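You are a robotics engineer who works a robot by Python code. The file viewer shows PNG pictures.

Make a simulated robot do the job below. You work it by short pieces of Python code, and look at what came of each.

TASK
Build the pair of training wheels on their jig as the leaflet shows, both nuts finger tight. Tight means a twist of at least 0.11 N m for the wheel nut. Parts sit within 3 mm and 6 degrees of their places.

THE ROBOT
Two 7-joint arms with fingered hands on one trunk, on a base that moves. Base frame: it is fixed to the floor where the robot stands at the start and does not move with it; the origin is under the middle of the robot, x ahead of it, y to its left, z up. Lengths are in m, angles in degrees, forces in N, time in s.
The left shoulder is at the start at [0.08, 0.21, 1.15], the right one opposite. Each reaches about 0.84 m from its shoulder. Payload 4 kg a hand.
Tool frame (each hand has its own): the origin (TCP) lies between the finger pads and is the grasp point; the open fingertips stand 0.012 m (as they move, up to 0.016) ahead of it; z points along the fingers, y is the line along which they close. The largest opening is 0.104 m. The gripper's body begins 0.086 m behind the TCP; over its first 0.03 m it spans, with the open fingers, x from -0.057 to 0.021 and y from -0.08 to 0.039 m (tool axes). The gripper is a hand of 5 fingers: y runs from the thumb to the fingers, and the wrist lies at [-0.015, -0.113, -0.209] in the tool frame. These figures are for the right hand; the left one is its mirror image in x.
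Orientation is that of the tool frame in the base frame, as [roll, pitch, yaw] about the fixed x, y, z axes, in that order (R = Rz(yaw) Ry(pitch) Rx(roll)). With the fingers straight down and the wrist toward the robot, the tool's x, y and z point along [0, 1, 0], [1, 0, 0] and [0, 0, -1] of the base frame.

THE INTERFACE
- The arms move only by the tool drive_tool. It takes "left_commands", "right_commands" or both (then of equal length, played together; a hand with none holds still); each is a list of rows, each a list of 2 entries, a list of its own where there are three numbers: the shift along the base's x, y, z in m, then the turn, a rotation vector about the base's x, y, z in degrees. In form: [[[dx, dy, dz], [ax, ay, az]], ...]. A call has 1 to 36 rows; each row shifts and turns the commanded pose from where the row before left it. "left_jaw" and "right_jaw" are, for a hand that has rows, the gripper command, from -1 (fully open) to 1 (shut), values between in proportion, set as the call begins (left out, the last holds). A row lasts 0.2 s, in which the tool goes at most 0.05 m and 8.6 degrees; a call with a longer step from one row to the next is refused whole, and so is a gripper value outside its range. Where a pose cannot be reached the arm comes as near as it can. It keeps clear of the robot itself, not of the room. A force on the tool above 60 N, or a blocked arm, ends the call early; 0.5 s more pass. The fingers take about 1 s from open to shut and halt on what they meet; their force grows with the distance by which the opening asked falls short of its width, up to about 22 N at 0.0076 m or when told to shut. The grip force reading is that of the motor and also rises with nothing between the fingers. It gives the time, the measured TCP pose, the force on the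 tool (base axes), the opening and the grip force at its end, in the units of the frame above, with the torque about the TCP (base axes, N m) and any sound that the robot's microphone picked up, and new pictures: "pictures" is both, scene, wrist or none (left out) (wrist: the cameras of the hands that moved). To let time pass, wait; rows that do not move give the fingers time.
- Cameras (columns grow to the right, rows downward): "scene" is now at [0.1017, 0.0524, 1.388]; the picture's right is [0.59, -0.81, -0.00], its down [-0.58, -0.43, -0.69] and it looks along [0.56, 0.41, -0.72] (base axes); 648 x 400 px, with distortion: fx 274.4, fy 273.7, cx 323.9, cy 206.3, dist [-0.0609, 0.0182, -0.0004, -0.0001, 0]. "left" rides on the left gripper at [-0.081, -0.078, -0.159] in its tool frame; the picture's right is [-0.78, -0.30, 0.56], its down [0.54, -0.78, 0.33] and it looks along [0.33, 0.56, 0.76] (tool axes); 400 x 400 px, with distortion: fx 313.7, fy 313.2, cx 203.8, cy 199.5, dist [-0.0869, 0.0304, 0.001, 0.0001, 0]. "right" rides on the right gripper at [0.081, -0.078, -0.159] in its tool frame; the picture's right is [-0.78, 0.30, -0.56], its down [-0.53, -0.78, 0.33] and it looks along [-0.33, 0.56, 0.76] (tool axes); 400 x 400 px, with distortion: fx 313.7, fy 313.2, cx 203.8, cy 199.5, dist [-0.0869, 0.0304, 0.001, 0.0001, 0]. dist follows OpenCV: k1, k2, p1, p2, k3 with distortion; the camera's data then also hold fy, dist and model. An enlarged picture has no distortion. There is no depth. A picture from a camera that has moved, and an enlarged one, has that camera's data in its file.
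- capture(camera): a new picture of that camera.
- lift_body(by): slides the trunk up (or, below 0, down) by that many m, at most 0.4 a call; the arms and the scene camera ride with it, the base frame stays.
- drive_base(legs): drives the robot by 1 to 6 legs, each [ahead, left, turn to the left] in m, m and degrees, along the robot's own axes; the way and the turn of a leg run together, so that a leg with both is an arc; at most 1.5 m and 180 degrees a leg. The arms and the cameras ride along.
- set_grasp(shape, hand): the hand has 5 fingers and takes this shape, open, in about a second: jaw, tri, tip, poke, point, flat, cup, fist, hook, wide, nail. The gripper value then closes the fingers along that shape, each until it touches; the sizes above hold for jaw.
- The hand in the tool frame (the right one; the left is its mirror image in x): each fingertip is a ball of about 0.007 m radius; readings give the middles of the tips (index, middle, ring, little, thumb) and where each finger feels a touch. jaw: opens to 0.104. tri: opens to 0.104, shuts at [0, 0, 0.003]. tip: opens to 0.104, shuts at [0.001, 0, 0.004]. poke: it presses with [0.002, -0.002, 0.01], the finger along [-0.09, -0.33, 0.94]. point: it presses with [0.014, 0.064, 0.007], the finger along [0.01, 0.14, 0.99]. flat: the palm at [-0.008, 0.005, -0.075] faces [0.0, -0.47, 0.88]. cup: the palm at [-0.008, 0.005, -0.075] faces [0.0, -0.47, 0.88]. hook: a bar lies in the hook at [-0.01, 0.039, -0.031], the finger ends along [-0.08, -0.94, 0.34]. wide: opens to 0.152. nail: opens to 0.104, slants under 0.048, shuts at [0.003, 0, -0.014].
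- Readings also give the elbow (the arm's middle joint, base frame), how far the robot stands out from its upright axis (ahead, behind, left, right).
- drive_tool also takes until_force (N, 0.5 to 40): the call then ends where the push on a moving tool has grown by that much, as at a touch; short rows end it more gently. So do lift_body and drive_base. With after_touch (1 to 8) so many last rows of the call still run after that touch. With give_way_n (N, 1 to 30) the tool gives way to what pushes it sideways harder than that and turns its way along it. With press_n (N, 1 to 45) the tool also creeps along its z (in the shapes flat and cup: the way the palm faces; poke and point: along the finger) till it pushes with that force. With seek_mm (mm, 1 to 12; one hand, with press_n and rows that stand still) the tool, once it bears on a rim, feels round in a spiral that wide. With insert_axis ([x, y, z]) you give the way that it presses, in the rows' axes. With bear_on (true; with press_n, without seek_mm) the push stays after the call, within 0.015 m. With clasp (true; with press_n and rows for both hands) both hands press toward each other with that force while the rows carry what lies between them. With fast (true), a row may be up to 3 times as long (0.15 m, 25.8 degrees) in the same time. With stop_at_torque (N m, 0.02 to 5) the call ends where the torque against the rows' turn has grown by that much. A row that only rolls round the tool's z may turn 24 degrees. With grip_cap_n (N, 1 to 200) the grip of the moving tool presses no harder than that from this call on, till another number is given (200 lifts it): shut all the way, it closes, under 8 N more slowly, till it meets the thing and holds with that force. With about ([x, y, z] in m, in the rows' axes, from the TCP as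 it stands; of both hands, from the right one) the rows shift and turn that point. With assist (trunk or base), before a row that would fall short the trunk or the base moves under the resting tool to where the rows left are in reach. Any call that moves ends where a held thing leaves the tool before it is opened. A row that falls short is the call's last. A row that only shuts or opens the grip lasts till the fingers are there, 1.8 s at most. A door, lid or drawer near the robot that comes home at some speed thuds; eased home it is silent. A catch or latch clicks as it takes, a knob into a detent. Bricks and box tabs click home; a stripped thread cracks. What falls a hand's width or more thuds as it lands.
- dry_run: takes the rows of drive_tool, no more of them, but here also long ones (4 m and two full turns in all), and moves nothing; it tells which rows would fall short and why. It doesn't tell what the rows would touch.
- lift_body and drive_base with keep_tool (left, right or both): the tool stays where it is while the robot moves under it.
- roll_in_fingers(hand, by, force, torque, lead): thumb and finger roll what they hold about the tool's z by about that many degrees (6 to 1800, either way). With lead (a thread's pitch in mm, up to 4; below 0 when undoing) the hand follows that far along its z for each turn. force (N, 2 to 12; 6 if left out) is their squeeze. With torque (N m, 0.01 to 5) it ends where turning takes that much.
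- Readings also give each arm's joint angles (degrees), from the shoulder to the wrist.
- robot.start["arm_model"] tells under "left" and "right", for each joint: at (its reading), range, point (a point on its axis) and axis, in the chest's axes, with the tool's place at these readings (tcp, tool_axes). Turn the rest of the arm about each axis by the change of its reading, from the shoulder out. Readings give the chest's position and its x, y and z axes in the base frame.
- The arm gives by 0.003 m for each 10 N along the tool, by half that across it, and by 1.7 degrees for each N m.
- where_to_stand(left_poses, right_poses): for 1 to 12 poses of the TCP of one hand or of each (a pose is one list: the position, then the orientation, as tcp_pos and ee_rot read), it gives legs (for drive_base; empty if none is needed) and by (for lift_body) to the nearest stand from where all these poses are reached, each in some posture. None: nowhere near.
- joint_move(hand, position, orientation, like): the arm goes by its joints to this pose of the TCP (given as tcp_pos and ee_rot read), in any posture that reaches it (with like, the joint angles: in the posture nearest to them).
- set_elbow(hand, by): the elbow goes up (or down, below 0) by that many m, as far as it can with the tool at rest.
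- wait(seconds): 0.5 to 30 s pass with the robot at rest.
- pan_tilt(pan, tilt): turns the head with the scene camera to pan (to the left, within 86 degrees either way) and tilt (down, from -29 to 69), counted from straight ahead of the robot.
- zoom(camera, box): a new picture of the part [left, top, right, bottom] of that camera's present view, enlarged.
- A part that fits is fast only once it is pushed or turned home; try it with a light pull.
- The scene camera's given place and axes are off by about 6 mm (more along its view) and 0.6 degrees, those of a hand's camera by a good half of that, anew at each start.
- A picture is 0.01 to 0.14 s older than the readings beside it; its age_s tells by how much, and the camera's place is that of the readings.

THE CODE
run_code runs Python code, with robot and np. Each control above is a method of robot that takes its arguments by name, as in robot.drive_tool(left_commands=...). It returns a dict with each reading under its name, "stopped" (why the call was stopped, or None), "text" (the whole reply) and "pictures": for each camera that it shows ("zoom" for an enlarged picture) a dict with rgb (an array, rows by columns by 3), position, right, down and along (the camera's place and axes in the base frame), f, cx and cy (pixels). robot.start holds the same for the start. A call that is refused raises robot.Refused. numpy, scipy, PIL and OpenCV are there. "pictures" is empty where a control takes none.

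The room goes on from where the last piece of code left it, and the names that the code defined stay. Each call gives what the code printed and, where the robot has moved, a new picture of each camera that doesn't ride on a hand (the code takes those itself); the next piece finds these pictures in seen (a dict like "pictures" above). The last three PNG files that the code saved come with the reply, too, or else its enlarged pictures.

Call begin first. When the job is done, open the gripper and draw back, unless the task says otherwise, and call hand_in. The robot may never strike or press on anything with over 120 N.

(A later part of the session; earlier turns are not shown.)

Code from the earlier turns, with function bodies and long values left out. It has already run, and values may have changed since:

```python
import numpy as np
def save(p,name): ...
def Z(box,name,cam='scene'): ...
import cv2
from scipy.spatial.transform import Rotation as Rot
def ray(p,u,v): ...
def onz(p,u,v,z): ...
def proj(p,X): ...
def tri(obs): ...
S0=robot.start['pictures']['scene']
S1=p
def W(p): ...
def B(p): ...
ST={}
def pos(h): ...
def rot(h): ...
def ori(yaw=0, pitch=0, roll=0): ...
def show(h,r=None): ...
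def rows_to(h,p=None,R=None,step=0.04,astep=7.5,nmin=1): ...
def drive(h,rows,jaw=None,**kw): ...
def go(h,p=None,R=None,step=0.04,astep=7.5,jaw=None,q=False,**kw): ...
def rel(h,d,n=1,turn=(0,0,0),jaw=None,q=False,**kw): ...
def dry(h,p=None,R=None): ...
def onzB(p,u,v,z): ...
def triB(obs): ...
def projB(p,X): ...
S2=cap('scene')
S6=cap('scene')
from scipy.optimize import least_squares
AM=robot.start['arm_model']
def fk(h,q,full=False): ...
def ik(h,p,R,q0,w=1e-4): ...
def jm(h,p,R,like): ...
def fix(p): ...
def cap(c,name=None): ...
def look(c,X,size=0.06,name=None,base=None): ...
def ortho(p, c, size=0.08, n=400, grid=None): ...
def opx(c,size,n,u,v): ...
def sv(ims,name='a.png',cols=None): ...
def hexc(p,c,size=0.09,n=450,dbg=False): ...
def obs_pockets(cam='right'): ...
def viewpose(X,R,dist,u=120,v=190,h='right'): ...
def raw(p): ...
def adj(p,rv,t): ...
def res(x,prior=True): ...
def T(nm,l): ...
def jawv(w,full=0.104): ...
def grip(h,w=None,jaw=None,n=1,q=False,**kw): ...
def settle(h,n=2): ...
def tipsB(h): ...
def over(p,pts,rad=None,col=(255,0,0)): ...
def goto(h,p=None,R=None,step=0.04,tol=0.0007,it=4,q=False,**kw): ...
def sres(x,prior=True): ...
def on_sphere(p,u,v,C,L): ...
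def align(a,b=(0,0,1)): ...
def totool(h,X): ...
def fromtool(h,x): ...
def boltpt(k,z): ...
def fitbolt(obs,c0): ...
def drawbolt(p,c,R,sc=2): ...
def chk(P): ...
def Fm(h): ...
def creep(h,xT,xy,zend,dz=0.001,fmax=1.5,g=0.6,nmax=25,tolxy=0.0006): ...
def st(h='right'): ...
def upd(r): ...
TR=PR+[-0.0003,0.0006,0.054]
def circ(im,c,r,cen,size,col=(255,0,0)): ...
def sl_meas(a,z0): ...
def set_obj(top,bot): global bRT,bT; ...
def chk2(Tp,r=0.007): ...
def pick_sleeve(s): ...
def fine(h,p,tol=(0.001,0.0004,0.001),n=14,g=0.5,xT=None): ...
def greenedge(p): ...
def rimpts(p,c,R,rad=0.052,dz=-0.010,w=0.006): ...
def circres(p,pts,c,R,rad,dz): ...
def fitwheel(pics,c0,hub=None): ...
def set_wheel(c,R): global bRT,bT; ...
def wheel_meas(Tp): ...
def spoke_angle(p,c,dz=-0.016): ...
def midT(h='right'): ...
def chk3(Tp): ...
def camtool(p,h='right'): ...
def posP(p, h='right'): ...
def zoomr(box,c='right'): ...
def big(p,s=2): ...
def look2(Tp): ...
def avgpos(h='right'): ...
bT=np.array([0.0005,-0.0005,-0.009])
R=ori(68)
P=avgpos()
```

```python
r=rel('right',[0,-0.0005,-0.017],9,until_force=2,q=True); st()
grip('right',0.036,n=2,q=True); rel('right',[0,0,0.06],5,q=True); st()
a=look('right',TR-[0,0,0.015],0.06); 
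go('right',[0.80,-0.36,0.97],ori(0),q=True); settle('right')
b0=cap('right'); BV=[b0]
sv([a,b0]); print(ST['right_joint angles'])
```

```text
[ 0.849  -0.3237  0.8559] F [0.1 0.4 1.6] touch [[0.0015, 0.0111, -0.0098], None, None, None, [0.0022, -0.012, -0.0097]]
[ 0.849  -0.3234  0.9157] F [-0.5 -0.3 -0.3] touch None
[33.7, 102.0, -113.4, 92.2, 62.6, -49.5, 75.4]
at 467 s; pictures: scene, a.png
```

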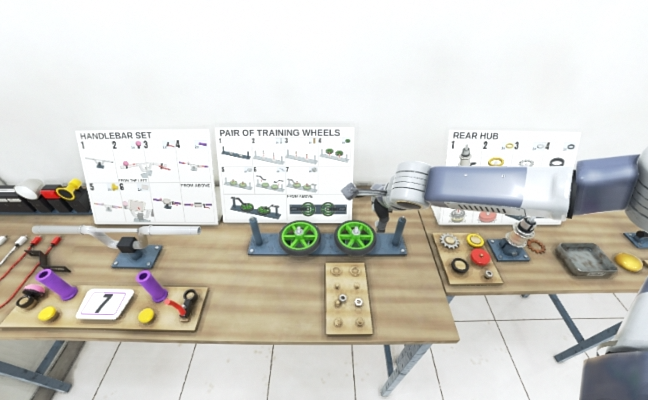

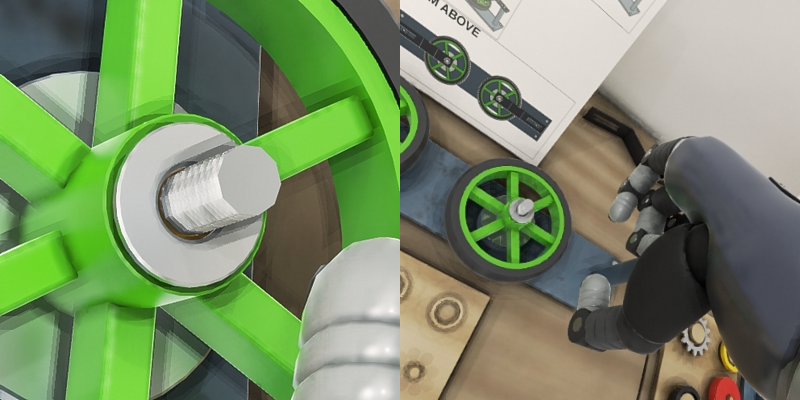

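```python
BRK=np.array([1.05,-0.41,0.815]); POSTR=np.array([0.85,-0.45,0.91])
BV=[]
for p_,R in (([0.86,-0.53,1.0],ori(0)),([0.88,-0.44,1.0],ori(-10,-20,0))):
    q,e=ik('right',np.array(p_),R,ST['right_joint angles']); print(np.round(q),e)
    go('right',p_,R); settle('right'); b0=cap('right'); BV.append([b0,look('right',BRK,0.17,base=b0),look('right',POSTR,0.06,base=b0)])
sv(sum(BV,[]),'a.png',3)
```

```text
[  50.   97. -104.   73.   83.  -45.   31.] 9.351472968001784e-05
right t 468.9 pos [ 0.861  -0.5315  1.0008] rpy [ 0.3  0.  -0.3] F [ 0.3 -0.   0.3] M [-0.01  0.03 -0.02] open 0.036 gf 0.1 stop None
    ["right joints allow a turn about the tool's z of: [0.0, -80.0]"]
[  42.   86. -100.   88.   29.  -56.   80.] 0.00010916212021399521
right t 470.4 pos [ 0.8836 -0.4406  0.9994] rpy [  0.1 -19.7  -9.8] F [ 0.3 -0.  -0.9] M [ 0.01 -0.02 -0.02] open 0.036 gf 0.0 stop None
    ["right joints allow a turn about the tool's z of: [140.0, -20.0]"]
at 471 s; pictures: scene, a.png
```

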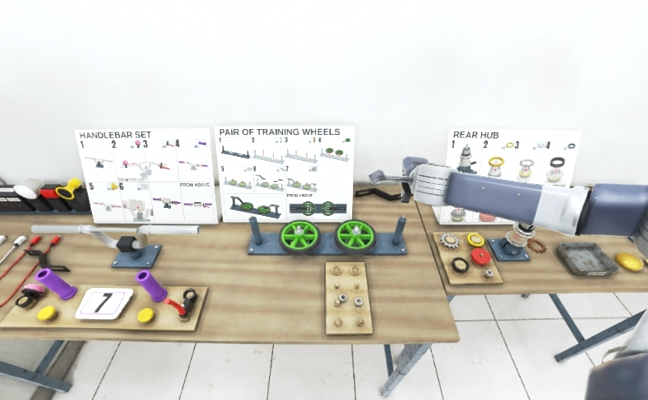

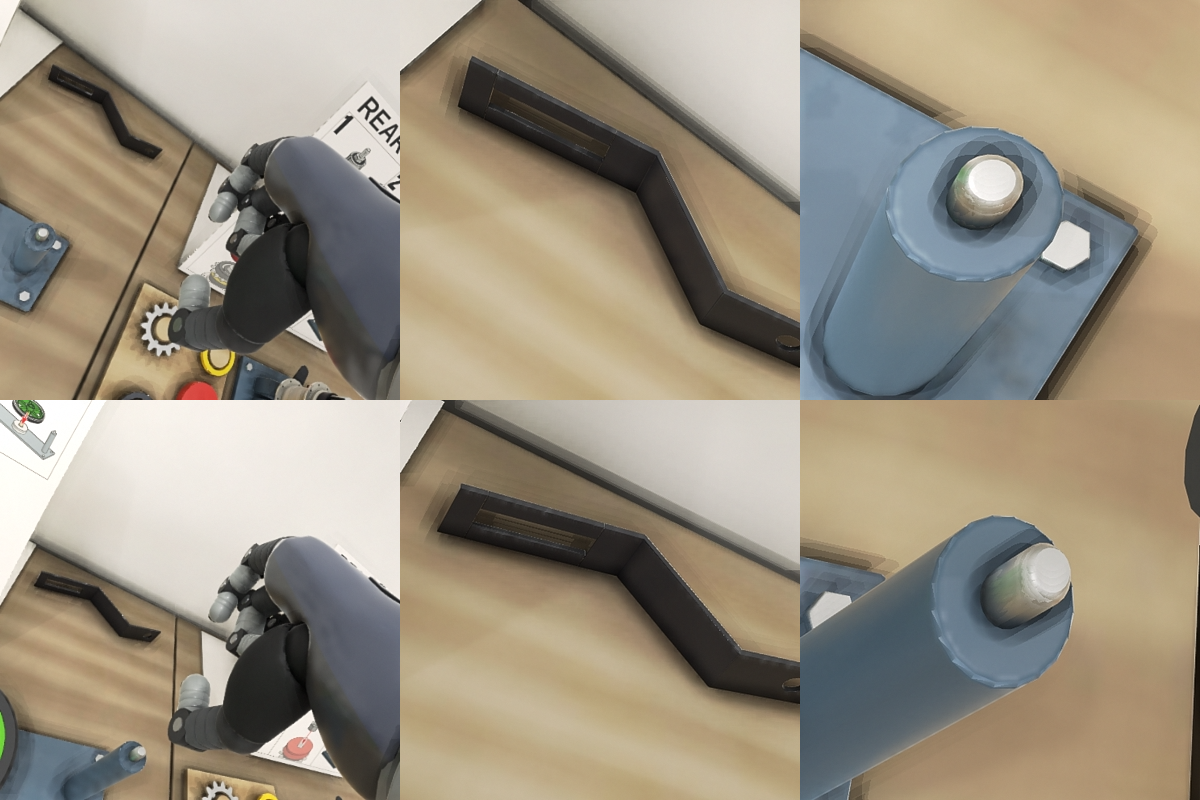

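```python
T('postR',[(BV[0][2],175,204),(BV[1][2],203,202)]); T('pinR',[(BV[0][2],193,181),(BV[1][2],248,170)])
for nm,u0,u1 in [('endtop',(72,57),(62,85)),('endbot',(58,106),(39,131)),('b1top',(257,149),(244,133)),('b1bot',(238,192),(218,175)),('b2top',(326,288),(339,249)),('b2bot',(302,324),(310,286)),('hole',(388,341),(394,284))]:
    T(nm,[(BV[0][1],*u0),(BV[1][1],*u1)])
print('wall foot',onzB(BV[0][1],124,0,0.80),onzB(BV[0][1],399,212,0.80))
a=look('right',[1.04,-0.44,0.815],0.24); bs=look('scene',[1.04,-0.44,0.815],0.13)
c=np.array([1.04,-0.44,0.825]); sv([ortho(a,c,0.24,720,0.01),cv2.resize(np.clip((np.asarray(a['rgb'])/255.)**0.5*255,0,255).astype(np.uint8),None,fx=1.8,fy=1.8)])
```

```text
postR [ 0.8465 -0.4474  0.9155] [0.0006, 0.0006]
pinR [ 0.8472 -0.4477  0.9268] [0.0007, 0.0007]
endtop [ 1.061  -0.3435  0.8299] [0.0008, 0.0008]
endbot [ 1.0582 -0.3442  0.8038] [0.0009, 0.0009]
b1top [ 1.0783 -0.4137  0.8311] [0.0009, 0.0009]
b1bot [ 1.0775 -0.4153  0.802 ] [0.0008, 0.0008]
b2top [ 1.0413 -0.4664  0.8285] [0.0008, 0.0008]
b2bot [ 1.0389 -0.4673  0.8014] [0.0009, 0.0009]
hole [ 1.0464 -0.5007  0.8161] [0.0006, 0.0006]
wall foot [ 1.1291 -0.3321  0.8   ] [ 1.1269 -0.4776  0.8   ]
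at 471 s; pictures: a.png
```

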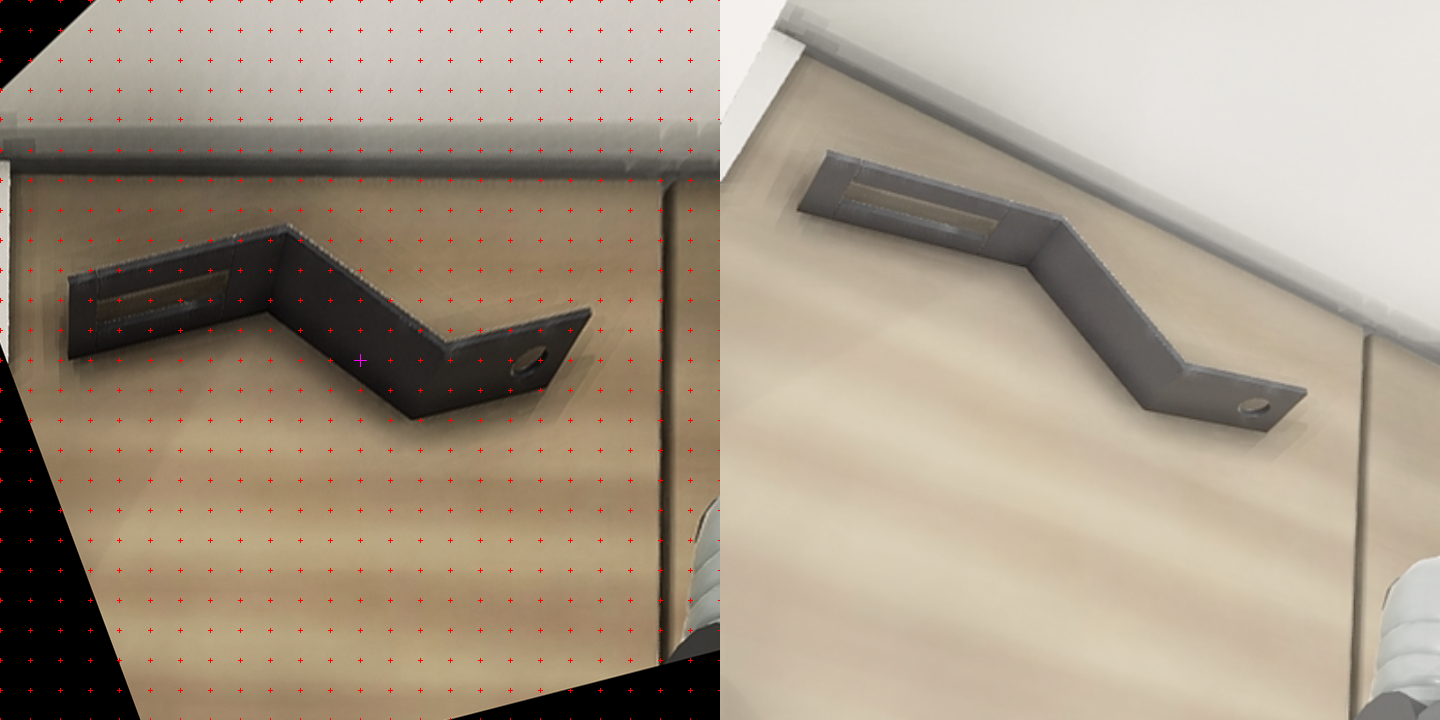

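```python
def fs(p): return fix(dict(raw(p),cam='scene'))
go('right',[0.72,-0.56,1.02],ori(0),q=True); S8=cap('scene','a.png')
print('leaf1 top right',triB([(fs(S0),475,75),(fs(S2),336,116),(fs(S6),354,126),(fs(S1),271,98)]))
print('leaf1 top left',triB([(fs(S0),346,65),(fs(S2),204,116),(fs(S6),215,126),(fs(S1),142,119)]))
print('leaf2 top left',triB([(fs(S2),425,116),(BV[0][0],366,82),(fs(S0),571,90)]))
print('leaf2 bottom left',onzB(BV[0][0],180,270,0.80), 'foot back',onzB(BV[0][0],217,164,0.80))
print('table front edge',onzB(fs(S6),300,343,0.80),onzB(fs(S6),457,342,0.80), 'leg foot',onzB(fs(S6),384,395,0.0))
print('bracket2',onzB(fs(S6),45,262,0.815))
p=Z([0,235,100,297],'b.png'); P2=fs(p)
```

```text
leaf1 top right (array([ 1.0886, -0.3223,  1.0694]), [0.002, 0.0038, 0.0018, 0.0033])
leaf1 top left (array([1.0984, 0.0989, 1.0672]), [0.0009, 0.0008, 0.0023, 0.0033])
leaf2 top left (array([ 1.0483, -0.5972,  1.0742]), [0.0088, 0.0012, 0.0081])
leaf2 bottom left [ 0.9241 -0.6153  0.8   ] foot back [ 1.1161 -0.6116  0.8   ]
table front edge [ 0.5632 -0.1708  0.8   ] [ 0.5577 -0.5416  0.8   ] leg foot [ 0.59   -0.5059  0.    ]
bracket2 [0.7764 0.5837 0.815 ]
at 473 s; pictures: scene, a.png, b.png
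```

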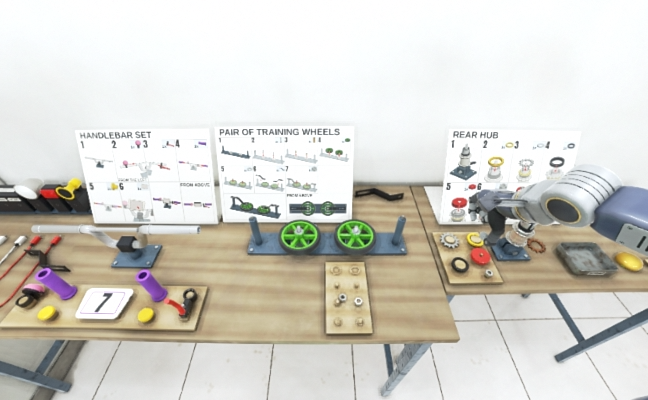

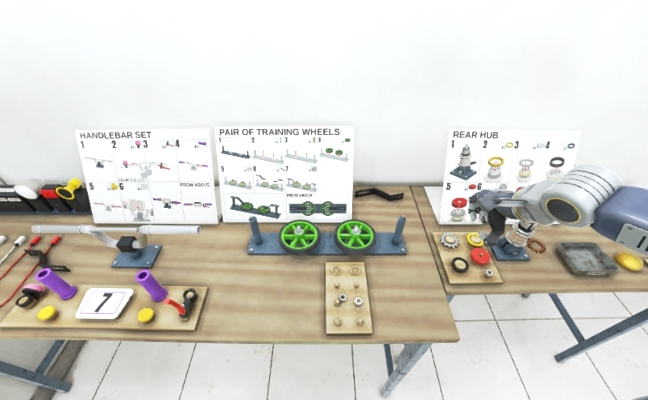

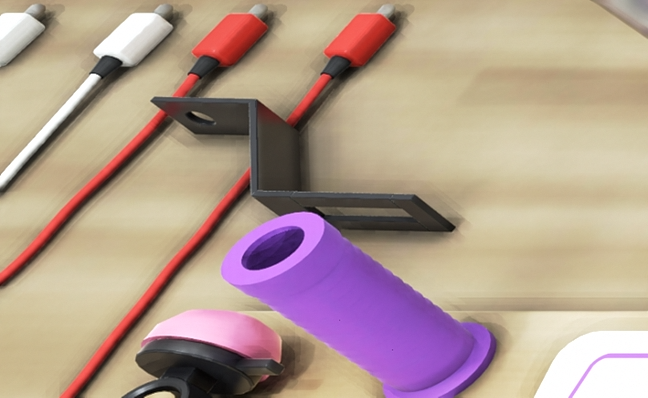

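```python
def frame(u,w):
    u=np.array(u,float);u/=np.linalg.norm(u);w=np.array(w,float);w-=u*(u@w);w/=np.linalg.norm(w); return Rot.from_matrix(np.array([u,w,np.cross(u,w)]).T)
# tool frames in bracket axes (u,w,n)
G_R=Rot.from_matrix(np.array([[-1,0,0],[0,1,0],[0,0,-1.]]).T)   # thumb under, from +n edge
G_L=Rot.from_matrix(np.array([[-1,0,0],[0,-1,0],[0,0,1.]]).T)   # thumb on top, from -n edge
import contextlib
@contextlib.contextmanager
def at_chest(c):
    old=ST['chest position']; ST['chest position']=list(W(c))
    try: yield
    finally: ST['chest position']=old
def iks(h,p,R,n=25,seed=0,show_n=4):
    rng=np.random.default_rng(seed); lo,hi=np.array(AM[h]['range']).T; out=[]
    for i in range(n):
        q,e=ik(h,np.array(p),R,rng.uniform(lo,hi))
        if e<2e-3: out.append((np.minimum(q-lo,hi-q).min(),q))
    out.sort(key=lambda t:-t[0])
    for m,q in out[:show_n]: pts=fk(h,q,True)[2]; print('  ',h,round(m),np.round(q),'elbow',np.round(pts[3],2),'wrist',np.round(pts[5],2))
    if not out: print('  ',h,'none')
    return [q for m,q in out]
print(B(ST['chest position']))
with at_chest([0.325,-0.222,1.15]):
    print('pick'); iks('right',[1.044,-0.482,0.819],ori(13.9),12)
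with at_chest([0.2,-0.222,1.23]):
    print('handover'); Fb=frame([1,0,0],[0,0,1])
    iks('right',[0.66,-0.222,1.08],Fb*G_R,20); iks('left',[0.585,-0.222,1.13],Fb*G_L,20)
with at_chest([0.2,-0.50,1.23]):
    print('place right'); iks('left',[0.846,-0.415,0.92],frame([0,1,0],[0,0,1])*G_L,20)
with at_chest([0.2,-0.222,1.23]):
    print('place left'); iks('left',[0.846,-0.067,0.92],frame([0,-1,0],[0,0,1])*Rot.from_matrix(np.array([[1,0,0],[0,-1,0],[0,0,-1.]]).T),20)
```

```text
[ 0.2232 -0.2233  1.228 ]
pick
   right 35 [ -9.  81. 102.  37. -62. -51. -57.] elbow [ 0.69 -0.37  1.11] wrist [ 0.94 -0.52  1.03]
   right 35 [ 18.  60. -26.  37.  34. -59. -19.] elbow [ 0.64 -0.52  0.99] wrist [ 0.94 -0.52  1.03]
   right 35 [ 12.  59.  -6.  37.  19. -62. -25.] elbow [ 0.64 -0.48  0.98] wrist [ 0.94 -0.52  1.03]
   right 22 [ -6.  88. 125.  37.  96.  43. 119.] elbow [ 0.7  -0.39  1.15] wrist [ 0.94 -0.52  1.03]
handover
   right 40 [ 41.  44. -83.  68.  -3.  75.  64.] elbow [ 0.42 -0.58  1.01] wrist [ 0.68 -0.43  0.97]
   right 39 [ 41.  42. -80.  68.  -5.  76.  65.] elbow [ 0.42 -0.58  1.  ] wrist [ 0.68 -0.43  0.97]
   right 39 [ 41.  52. -95.  67.  12.  76.  55.] elbow [ 0.44 -0.6   1.05] wrist [ 0.68 -0.43  0.97]
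   right 39 [ 39.  38. -72.  68. -13.  76.  70.] elbow [ 0.4  -0.56  0.99] wrist [ 0.68 -0.43  0.97]
   left 33 [ 57.  85. -84. 114. -59.  54. -42.] elbow [0.42 0.25 1.2 ] wrist [ 0.57 -0.01  1.24]
   left 30 [ 57.  94. -90. 114. -49.  47. -49.] elbow [0.42 0.25 1.25] wrist [ 0.57 -0.01  1.24]
   left 26 [ 52.  66. -69. 114. 104. -73. 146.] elbow [0.43 0.21 1.1 ] wrist [ 0.57 -0.01  1.24]
   left 18 [ 36.  45. -44. 114. -92.  97. -31.] elbow [0.43 0.12 1.01] wrist [ 0.57 -0.01  1.24]
place right
   left 50 [  22.   41.  -72.   80.   -5.  -60. -122.] elbow [ 0.45 -0.2   1.  ] wrist [ 0.64 -0.43  1.03]
   left 23 [-67.  56.  93.  80. -32. -33. 149.] elbow [ 0.35 -0.53  1.06] wrist [ 0.64 -0.43  1.03]
   left 17 [ -23.   23.    2.   80.  -21.  -54. -155.] elbow [ 0.37 -0.33  0.95] wrist [ 0.64 -0.43  1.03]
   left 4 [-15.  23.  -8.  80. 160.  55.  28.] elbow [ 0.37 -0.31  0.95] wrist [ 0.64 -0.43  1.03]
place left
   left 45 [  38.   41.  -80.   85.    1.  -55. -127.] elbow [0.42 0.12 1.  ] wrist [ 0.64 -0.08  1.03]
   left 24 [-60.  44.  83.  85. -19. -43. 148.] elbow [ 0.36 -0.2   1.01] wrist [ 0.64 -0.08  1.03]
   left 3 [ -17.   19.    8.   85.  -12.  -52. -169.] elbow [ 0.35 -0.04  0.94] wrist [ 0.64 -0.08  1.03]
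   left 2 [-59.  62. 102.  85. 162.  37. -58.] elbow [ 0.4  -0.25  1.09] wrist [ 0.64 -0.08  1.03]
at 473 s; pictures: none, as the robot has not moved
```

```python
go('right',[0.70,-0.49,1.12],ori(13.9),q=True)
upd(robot.set_grasp(shape='tri',hand='right')); grip('right',0.03,n=1,q=True)
r=upd(robot.drive_base(legs=[[0.10,0,0]])); print(r['stopped'])
r=upd(robot.lift_body(by=-0.07)); show('right',r); print(B(ST['chest position']))
dry('right',[1.044,-0.482,0.95],ori(13.9))
```

```text
None
right t 480.1 pos [ 0.7969 -0.4891  1.0508] rpy [-0.3  0.3 13.7] F [-0.3  0.8 -0.2] M [ 0.01 -0.04 -0.01] open 0.0299 gf 0.1 stop None
[ 0.3206 -0.2217  1.1582]
every row is in reach
right fingertips at the last pose, as now bent (base frame): [[1.161, 0.033, 0.945], [1.172, 0.019, 0.945], [1.16, -0.012, 1.004], [1.166, -0.021, 1.011], [1.132, -0.003, 0.946]]
at 480 s; pictures: scene
```

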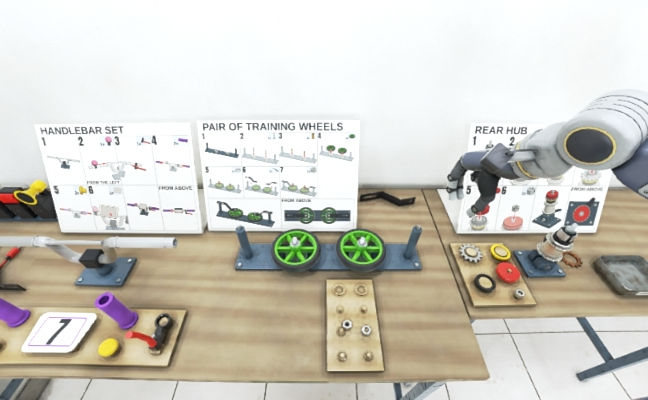

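```python
go('right',[0.95,-0.485,0.99],ori(13.9),step=0.025,until_force=6)
go('right',[1.03,-0.483,0.90],ori(13.9),step=0.02,until_force=6); settle('right'); print(ST['right_joint angles'],B(ST['right_elbow']))
c=np.array([1.05,-0.47,0.829]); a=look('right',c,0.14)
def bright(im,g=0.55): return (np.clip(np.asarray(im['rgb'] if isinstance(im,dict) else im)/255.,0,1)**g*255).astype(np.uint8)
sv([bright(ortho(a,c,0.12,600,0.01)),big(dict(rgb=bright(a)),1.5)])
```

```text
right t 487.7 pos [ 0.9491 -0.4864  0.9901] rpy [ 0.2  0.  13.8] F [-0.3  0.   0.4] M [-0.05  0.02  0.06] open 0.0299 gf 0.0 stop None
    ["right joints allow a turn about the tool's z of: [130.0, -80.0]"]
right t 493.2 pos [ 1.03   -0.4808  0.9002] rpy [-0.2  0.1 13.8] F [0.4 0.7 0. ] M [-0.    0.02 -0.01] open 0.0299 gf 0.1 stop None
    ["right joints allow a turn about the tool's z of: [90.0, -40.0]"]
[34.2, 84.0, -89.6, 48.3, 84.4, -49.3, 0.9] [ 0.6334 -0.6162  1.1302]
at 494 s; pictures: scene, a.png
```

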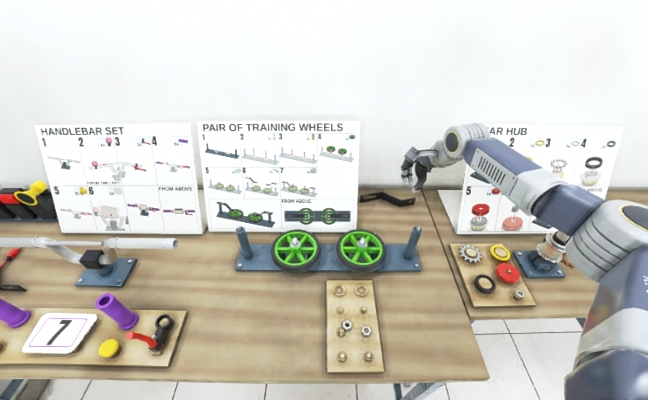

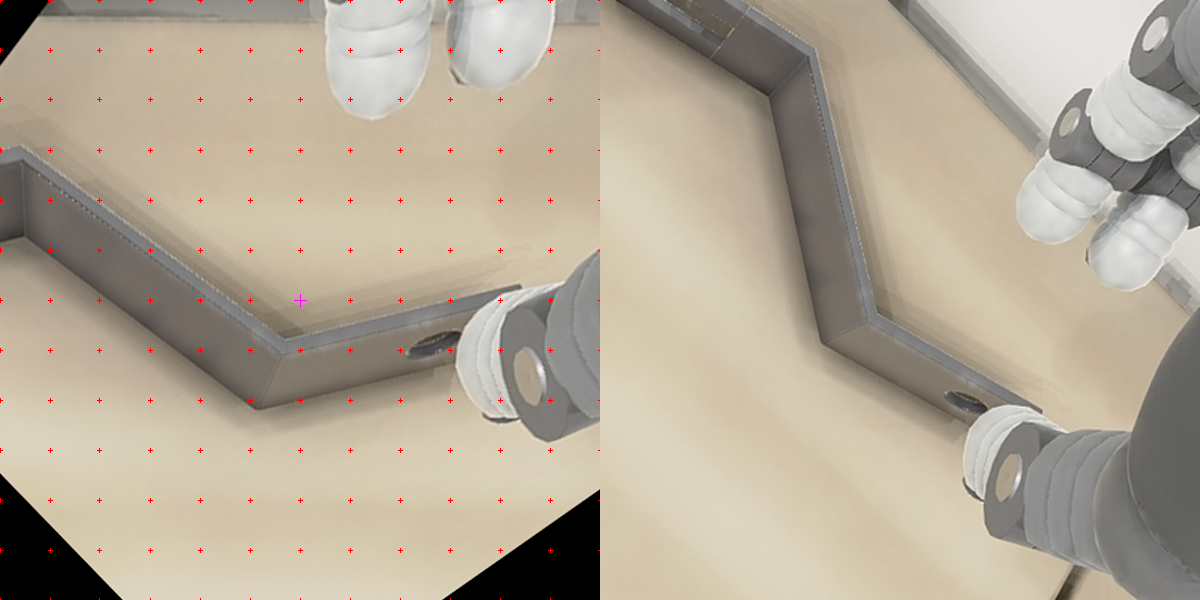

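```python
g=np.array([1.0445,-0.484,0.818]); R=ori(13.3)
go('right',g+[0,0,0.03],R,step=0.015,q=True)
P=avgpos(); r=rel('right',g-P,8,until_force=3); print(avgpos())
a0=look('right',g,0.10)
r=grip('right',jaw=1,grip_cap_n=20,n=3)
a1=look('right',g,0.10); sv([bright(a0),bright(a1)])
```

```text
right t 497.6 pos [ 1.0437 -0.4843  0.8193] rpy [ 0.2 -0.1 13.4] F [-0.1 -0.7 -0.7] M [0.04 0.02 0.02] open 0.0299 gf 0.2 stop None
    ["right joints allow a turn about the tool's z of: [80.0, -20.0]"]
[ 1.044  -0.4846  0.8195]
right t 500.2 pos [ 1.0436 -0.4845  0.8191] rpy [ 0.2 -0.1 13.4] F [-0.1 -0.7 -0.4] M [-0.02 -0.01 -0.01] open 0.0004 gf 19.7 stop None
    ['left_mean force: [-0.09, -0.15, -0.07]', 'right_mean force: [0.11, 0.03, 0.02]', 'right_touch: [[0.0103, 0.0008, 0.0037], [-0.0123, 0.0016, 0.0024], -, -, [0.0007, -0.0018, 0.0033]]', "right joints allow a turn about the tool's z of: [80.0, -20.0]"]
   tips [[0.01, 0.0052, 0.0026], [-0.0151, 0.0053, 0.0028], [-0.025, -0.0075, -0.0614], [-0.036, -0.0078, -0.0672], [0.001, -0.0074, 0.0023]]
at 500 s; pictures: scene, a.png
```

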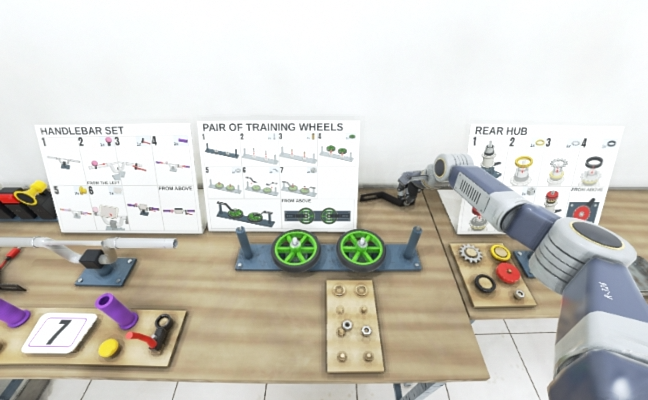

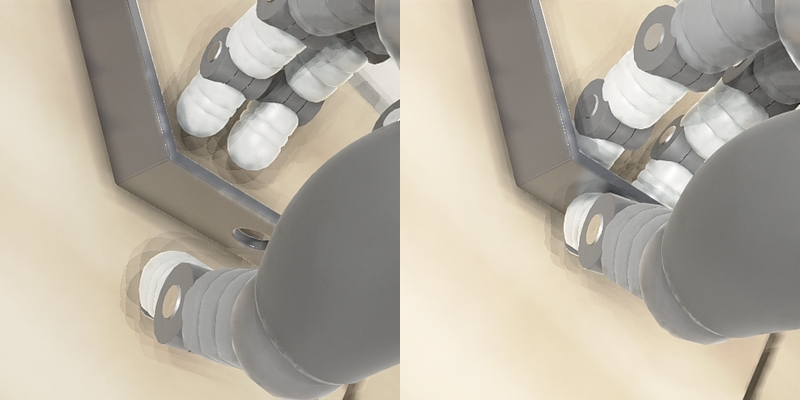

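```python
BR0=frame([np.sin(np.radians(13.3)),-np.cos(np.radians(13.3)),0],[1,0,0])
# bracket model: origin at hole centre, mid-thickness; axes u (toward hole end), w (up), n
H0=np.array([1.0406,-0.4674,0.815])+BR0.apply([0.034,0,0])
kT=totool('right',H0); kR=rot('right').inv()*BR0
PROF=np.array([[0.014,0],[-0.034,0],[-0.0765,0.05],[-0.149,0.05]])
def brlines():
    L=[]
    for n in (-0.014,0.014):
        for dw in (-0.0015,0.0015): L.append(np.array([[u,w+dw,n] for u,w in PROF]))
    for u,w in PROF: L.append(np.array([[u,w+0.0015,-0.014],[u,w+0.0015,0.014]]))
    t=np.linspace(0,6.283,30); L.append(np.stack([0.0055*np.cos(t),0*t+0.0015,0.0055*np.sin(t)],1))
    L.append(np.array([[-0.094,.0515,-.005],[-0.139,.0515,-.005],[-0.139,.0515,.005],[-0.094,.0515,.005],[-0.094,.0515,-.005]]))
    return L
def drawbr(p,H,R,sc=1.5,col=(255,0,0)):
    im=cv2.resize(bright(p),None,fx=sc,fy=sc,interpolation=cv2.INTER_CUBIC)
    for l in brlines():
        uv=(projB(p,H+R.apply(l))+0.5)*sc-0.5
        if np.abs(uv).max()<1e4: cv2.polylines(im,[np.round(uv*16).astype(np.int32)],False,col,1,cv2.LINE_AA,4)
    return im
rel('right',[-0.003,-0.004,0.02],5,q=True); st(); show('right')
H=fromtool('right',kT); Rb=rot('right')*kR; c=H+Rb.apply([-0.07,0.025,0])
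a=look('right',c,0.2); b=look('scene',c,0.13); sv([drawbr(a,H,Rb),drawbr(b,H,Rb)])
```

```text
[ 1.0414 -0.4879  0.8399] F [ 0.2 -0.1 -1. ] touch [[0.0031, 0.0025, 0.0029], [-0.0053, 0.0003, 0.0023], None, None, [-0.0019, -0.0022, 0.0032]]
right t 502.2 pos [ 1.0414 -0.4879  0.8399] rpy [ 0.1 -0.  13.4] F [ 0.3  0.9 -2. ] M [-0.07 -0.01 -0.03] open 0.0001 gf 19.4 stop None
at 502 s; pictures: scene, a.png
```

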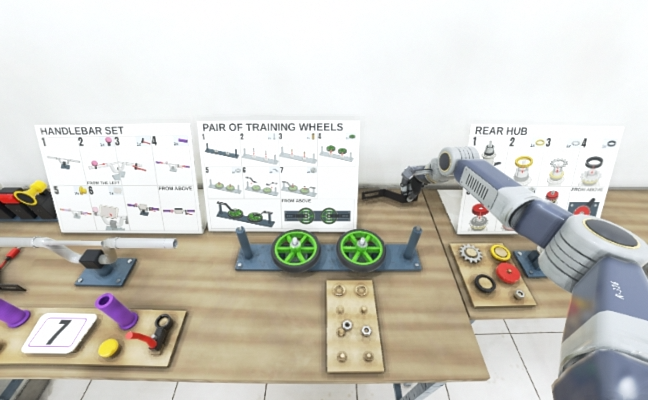

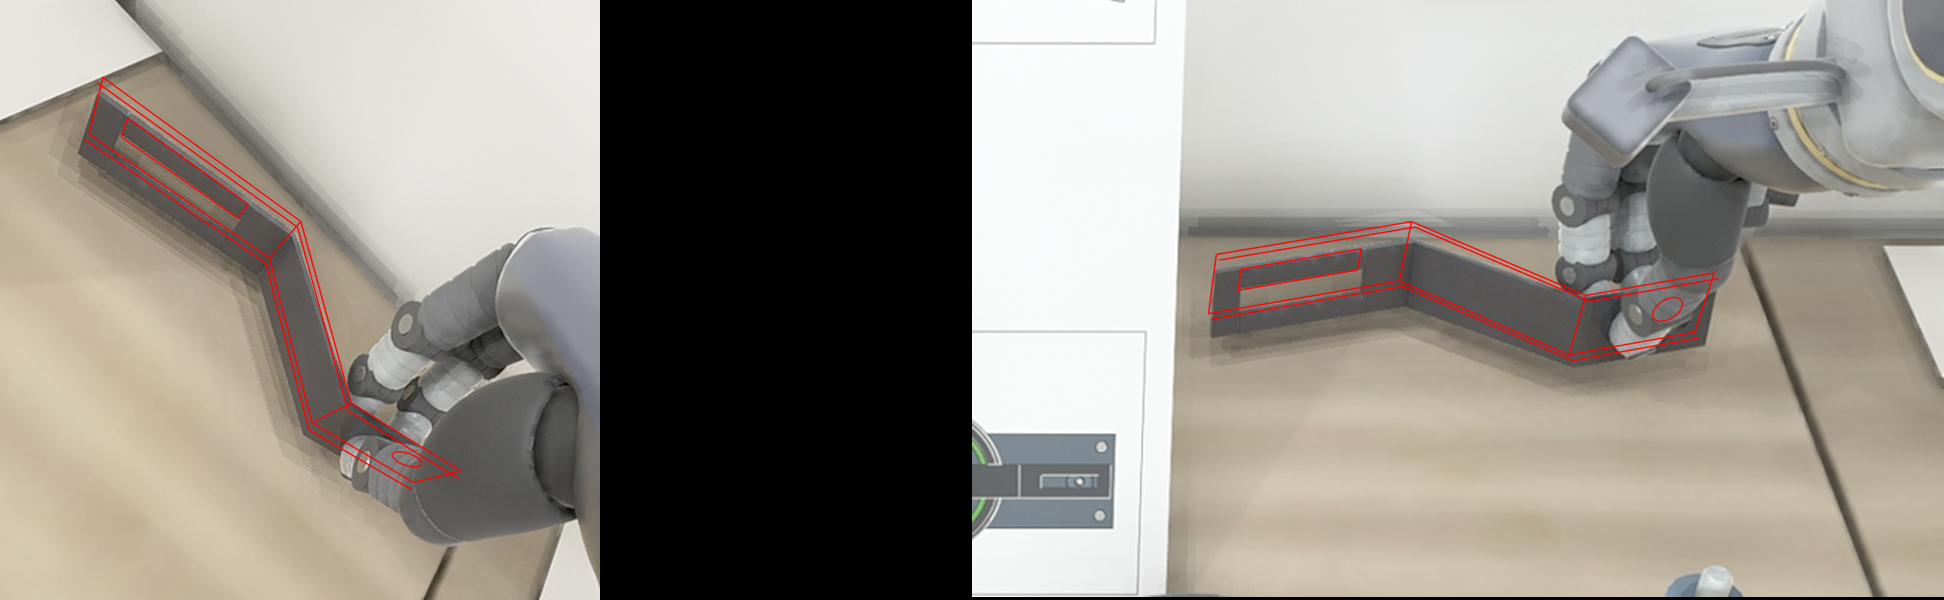

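```python
p0=zoomr([40,130,260,350])
go('right',[1.0,-0.50,0.92],step=0.02,q=True)
go('right',[0.94,-0.50,0.99],step=0.02,q=True)
go('right',[0.80,-0.45,1.0],step=0.025,q=True); st()
r=upd(robot.lift_body(by=0.07)); r=upd(robot.drive_base(legs=[[-0.12,-0.25,0]])); print(r['stopped']); st(); show('right'); print(B(ST['chest position']))
p1=zoomr([40,130,260,350]); sv([bright(p0),bright(p1)])
```

```text
[ 0.799  -0.4493  0.9988] F [ 0.2  0.3 -0.6] touch [[0.0086, 0.0022, 0.0028], [-0.0098, 0.0012, 0.0033], None, None, [-0.0004, -0.0016, 0.0029]]
None
[ 0.6821 -0.7046  1.0698] F [-0.3 -0.  -1.3] touch [[0.0092, 0.0021, 0.0032], [-0.0089, 0.0014, 0.0029], None, None, [0.0007, -0.0018, 0.0044]]
right t 511.9 pos [ 0.6821 -0.7046  1.0698] rpy [ 0.2 -0.  13.4] F [-0.   1.1 -1.2] M [-0.03 -0.01 -0.01] open 0.0001 gf 19.5 stop None
[ 0.2032 -0.4773  1.2346]
at 512 s; pictures: scene, a.png
```

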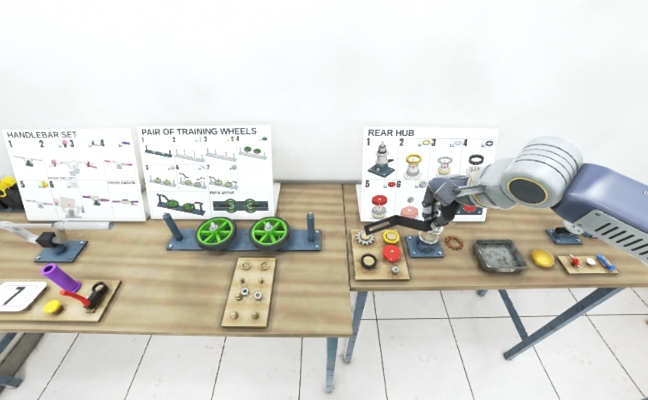

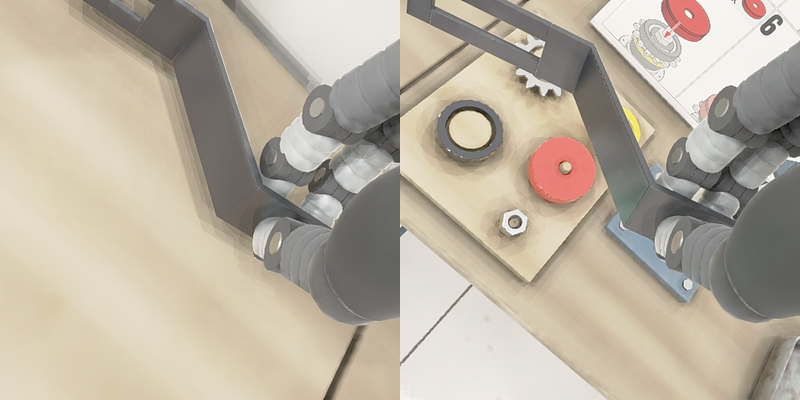

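```python
Fb=frame([1,0,0],[0,0,1]); HO=np.array([0.65,-0.50,1.11])
r=dry('right',HO,Fb*G_R)
if 'every row' in r['text']:
    go('right',HO,Fb*G_R,step=0.02,astep=6); st(); print(ST['right_joint angles'],B(ST['right_elbow']))
    H=fromtool('right',kT); Rb=rot('right')*kR; c=H+Rb.apply([-0.07,0.025,0])
    a=look('right',c,0.2); b=look('scene',c,0.17); sv([drawbr(a,H,Rb),drawbr(b,H,Rb)])
```

```text
every row is in reach
right fingertips at the last pose, as now bent (base frame): [[0.792, -0.173, 1.116], [0.808, -0.165, 1.115], [0.852, -0.221, 1.105], [0.865, -0.221, 1.104], [0.8, -0.17, 1.103]]
right t 516.1 pos [ 0.6504 -0.5005  1.1108] rpy [168.7 -89.5 -79. ] F [-0.1  0.4 -0.6] M [-0.   -0.08  0.  ] open 0.0001 gf 20.0 stop None
    ['right_touch: [[0.0082, 0.001, 0.0025], [-0.0092, 0.0005, 0.0034], -, -, [0.0003, -0.0016, 0.0045]]', "right joints allow a turn about the tool's z of: [90.0, -100.0]"]
[ 0.6503 -0.5001  1.1099] F [-0.1 -0.1 -1.4] touch [[0.0089, 0.001, 0.0026], [-0.0088, 0.0009, 0.003], None, None, [0.0002, -0.002, 0.0034]]
[40.2, 28.5, -55.7, 75.3, 151.1, -78.1, -96.4] [ 0.3713 -0.784   0.967 ]
at 517 s; pictures: scene, a.png
```

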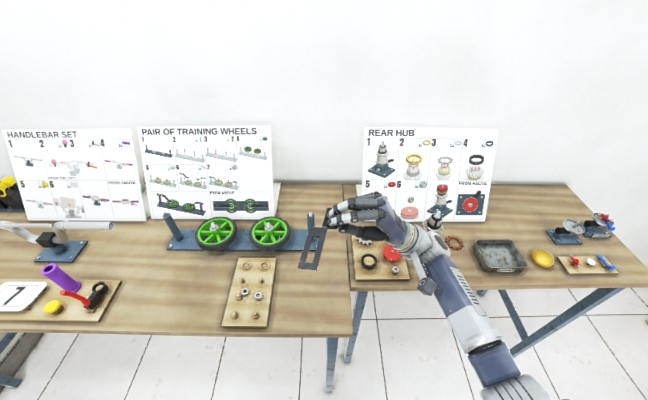

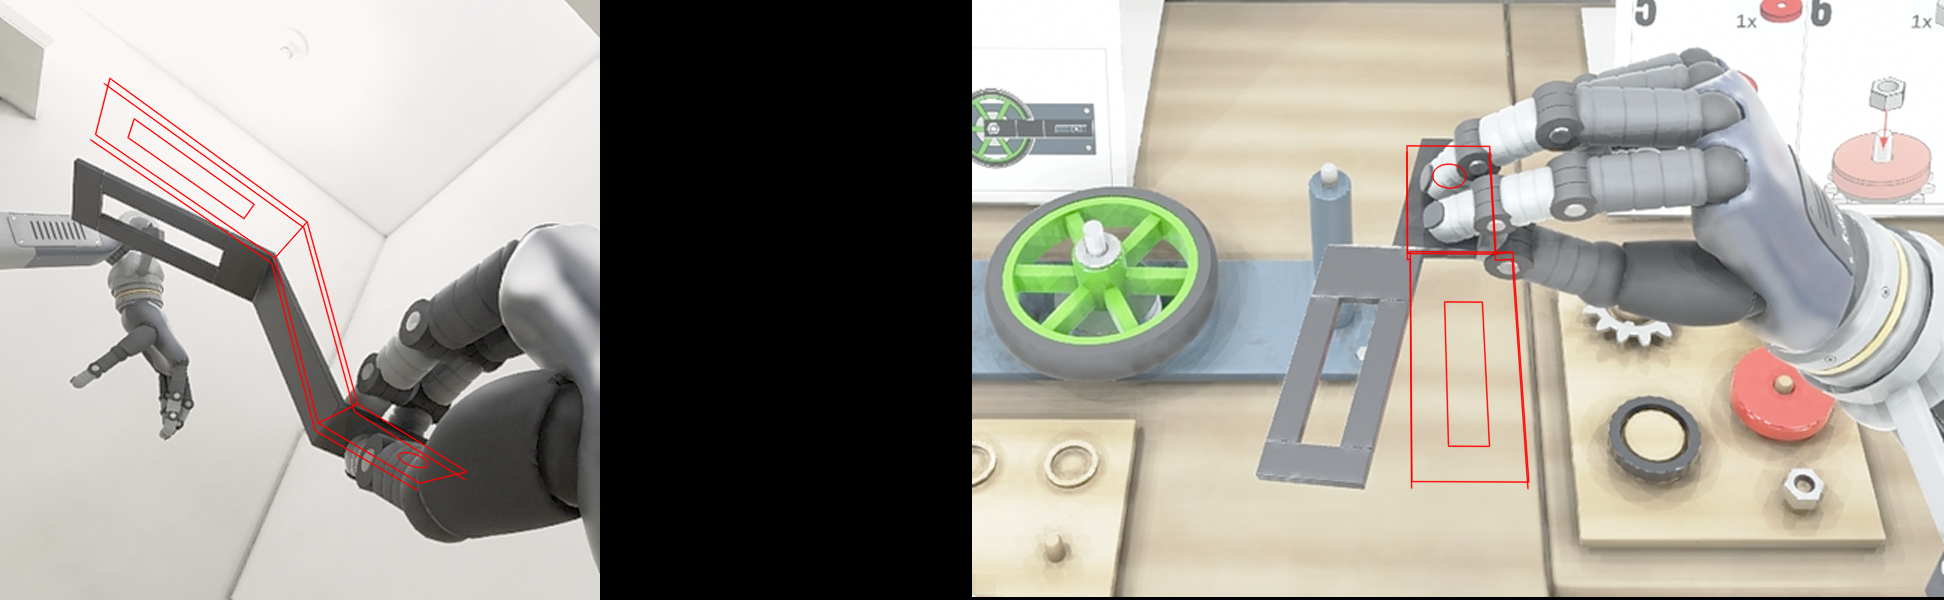

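```python
def fitbr(obs,H0,R0,verbose=True,wts=None):
    def f(x):
        R=Rot.from_rotvec(x[3:])*R0; out=[]
        for p,pt,u,v in obs:
            o,d=ray(p,u,v); e=W(x[:3]+R.apply(pt))-o; e=e-d*(e@d); out+=[e@p['right'],e@p['down']]
        return np.array(out)*1000
    s=least_squares(f,np.r_[H0,0,0,0],x_scale=[.001]*3+[.02]*3); R=Rot.from_rotvec(s.x[3:])*R0
    if verbose: print('res',np.round(s.fun,1)); print('H',s.x[:3],'u',R.apply([1,0,0]),'w',R.apply([0,1,0]))
    return s.x[:3],R
def P15(p,pt,u,v,off=0,sc=1.5): return (p,np.array(pt,float),(u-off+0.5)/sc-0.5,(v+0.5)/sc-0.5)
EU,B1U,B2U,HU=-0.149,-0.0765,-0.034,0.014
ob=[P15(b,[EU,.0515,-.014],1258,472,972),P15(b,[EU,.0515,.014],1366,481,972),P15(b,[B1U+.0007,.0515,-.014],1327,246,972),P15(b,[B1U+.0007,.0515,.014],1421,250,972),P15(b,[HU,.0015,-.014],1422,139,972),
    P15(a,[EU,.0485,.014],75,163),P15(a,[EU,.0485,-.014],72,219),P15(a,[B1U-.0007,.0485,.014],274,259),P15(a,[B1U-.0007,.0485,-.014],252,302),P15(a,[B2U-.0007,-.0015,-.014],313,443)]
H,Rb=fitbr(ob,H,Rb); sv([drawbr(a,H,Rb),drawbr(b,H,Rb)])
kT=totool('right',H); kR=rot('right').inv()*Rb
```

```text
res [-0.3  1.2 -0.1  1.  -0.3  0.6  0.5  0.4 -0.5  0.2  2.  -0.   1.8  0.9 -0.6 -1.1  0.3  0.3  0.6  0.1]
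H [ 0.6677 -0.4978  1.1126] u [ 0.977  -0.2098  0.0386] w [0.0036 0.1969 0.9804]
at 517 s; pictures: a.png
```

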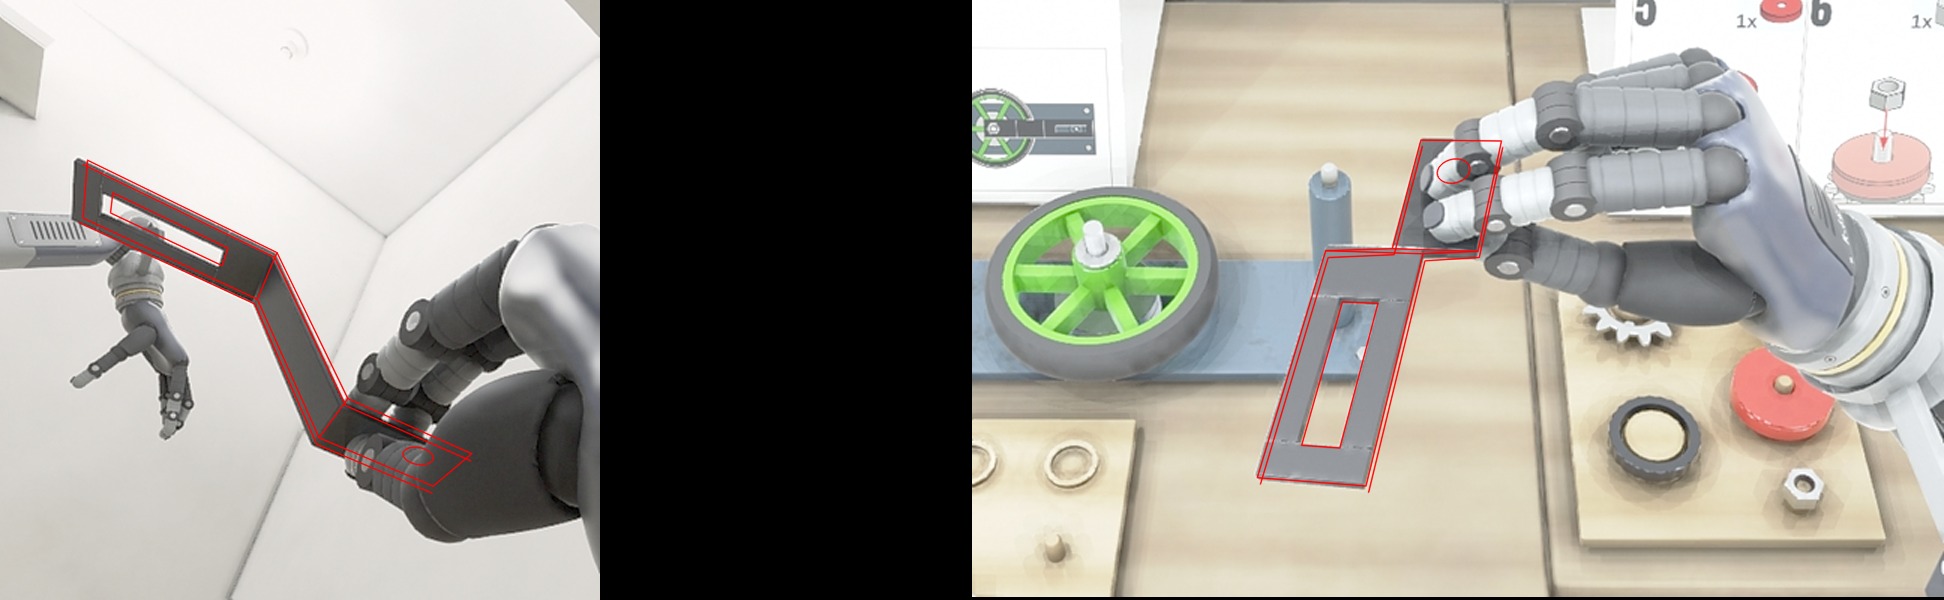

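```python
Rn=Fb*kR.inv(); go('right',np.array([0.667,-0.50,1.11])-Rn.apply(kT),Rn,step=0.01,astep=4); settle('right')
H=fromtool('right',kT); Rb=rot('right')*kR
upd(robot.set_grasp(shape='tri',hand='left')); grip('left',0.036,n=1)
GL=np.array([-0.0905,0.05,0.0])   # thumb point in bracket axes
pre=H+Rb.apply(GL+[0,0,-0.09]); RL=Rb*G_L; print(pre)
qs=iks('left',pre,RL,20); print(ST['left_joint angles']); r=dry('left',pre,RL)
```

```text
right t 518.5 pos [ 0.6504 -0.5048  1.1067] rpy [-179.   -78.3  -78.9] F [ 0.1 -0.6 -1.3] M [ 0.   -0.09 -0.02] open 0.0001 gf 20.3 stop None
    ['right_touch: [[0.0076, 0.0008, 0.003], [-0.0092, 0.001, 0.003], -, -, [-0.0009, -0.0017, 0.0028]]', "right joints allow a turn about the tool's z of: [250.0, -30.0]"]
left t 521.6 pos [0.5993 0.0755 1.2626] rpy [-0.1  0.1  0.2] F [-0.7  0.1  0. ] M [-0.03 -0.03  0.04] open 0.0335 gf 0.0 stop None
    ['left_mean force: [0.0, -0.19, 0.16]', 'right_mean force: [-0.14, -0.14, -1.08]', 'right_touch: [[0.0082, 0.0007, 0.0036], [-0.0089, 0.0011, 0.0031], -, -, [-0.0006, -0.002, 0.0035]]', "left joints allow a turn about the tool's z of: [40.0, -60.0]"]
   tips [[-0.0092, 0.0232, 0.0039], [0.0084, 0.0225, 0.0034], [0.0252, -0.0063, -0.0565], [0.0364, -0.008, -0.0617], [0.0005, -0.022, 0.002]]
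[ 0.5755 -0.4099  1.1592]
   left 32 [ 71.  90. -82. 115. -46.  61. -54.] elbow [0.36 0.02 1.23] wrist [ 0.56 -0.2   1.27]
   left 32 [ 69.  82. -76. 115. -54.  68. -48.] elbow [0.37 0.02 1.19] wrist [ 0.56 -0.2   1.27]
   left 32 [ 64.  68. -65. 115. 114. -80. 140.] elbow [ 0.38 -0.01  1.12] wrist [ 0.56 -0.2   1.27]
   left 17 [ 52.  52. -47. 115. -78.  98. -34.] elbow [ 0.41 -0.08  1.04] wrist [ 0.56 -0.2   1.27]
[85.5, 95.6, -41.2, 68.3, 87.2, -101.7, -14.9]
every row is in reach
left fingertips at the last pose, as now bent (base frame): [[0.706, -0.123, 1.137], [0.689, -0.13, 1.136], [0.649, -0.084, 1.166], [0.636, -0.083, 1.167], [0.696, -0.126, 1.182]]
at 522 s; pictures: scene
```

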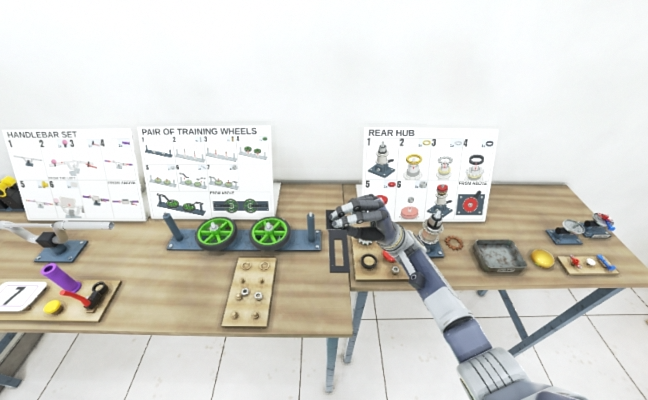

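```python
p_=np.array([0.58,-0.20,1.17]); q,e=ik('left',p_,RL,[69,82,-76,115,-54,68,-48]); print(np.round(q),e)
jm('left',p_,RL,q)
go('left',H+Rb.apply(GL+[0,0,-0.05]),RL,step=0.03); settle('left'); print(ST['left_joint angles'])
c=H+Rb.apply([-0.07,0.025,0])
a=look('right',c,0.2); b=look('scene',c,0.17); l=look('left',c,0.19); sv([drawbr(a,H,Rb),drawbr(b,H,Rb)[:,186:786],drawbr(l,H,Rb)])
```

```text
[ 86.  80. -70.  89. -46. 101. -75.] 3.32294039376422e-05
left t 526.6 pos [ 0.5803 -0.1989  1.1694] rpy [-116.6   89.3  -26.3] F [-0.3  0.3  0.3] M [-0.   -0.01  0.02] open 0.0368 gf 0.0 stop None
    ['right_touch: [[0.0079, 0.0016, 0.0029], [-0.0088, 0.0008, 0.003], -, -, [-0.0001, -0.0022, 0.0033]]']
[88.8, 88.8, -78.8, 90.0, -37.7, 95.4, -80.9] [0.2653 0.0291 1.2209]
left t 529.0 pos [ 0.5754 -0.4522  1.1595] rpy [-68.2  89.5  22.1] F [0.1 0.  0.2] M [0.01 0.   0.  ] open 0.0368 gf 0.1 stop None
    ['right_touch: [[0.0075, 0.0015, 0.0036], [-0.0095, 0.0015, 0.0035], -, -, [-0.0006, -0.0024, 0.0029]]', "left joints allow a turn about the tool's z of: [50.0, -290.0]"]
[63.5, 95.0, -83.7, 116.9, -46.9, 52.2, -48.0]
at 530 s; pictures: scene, a.png
```

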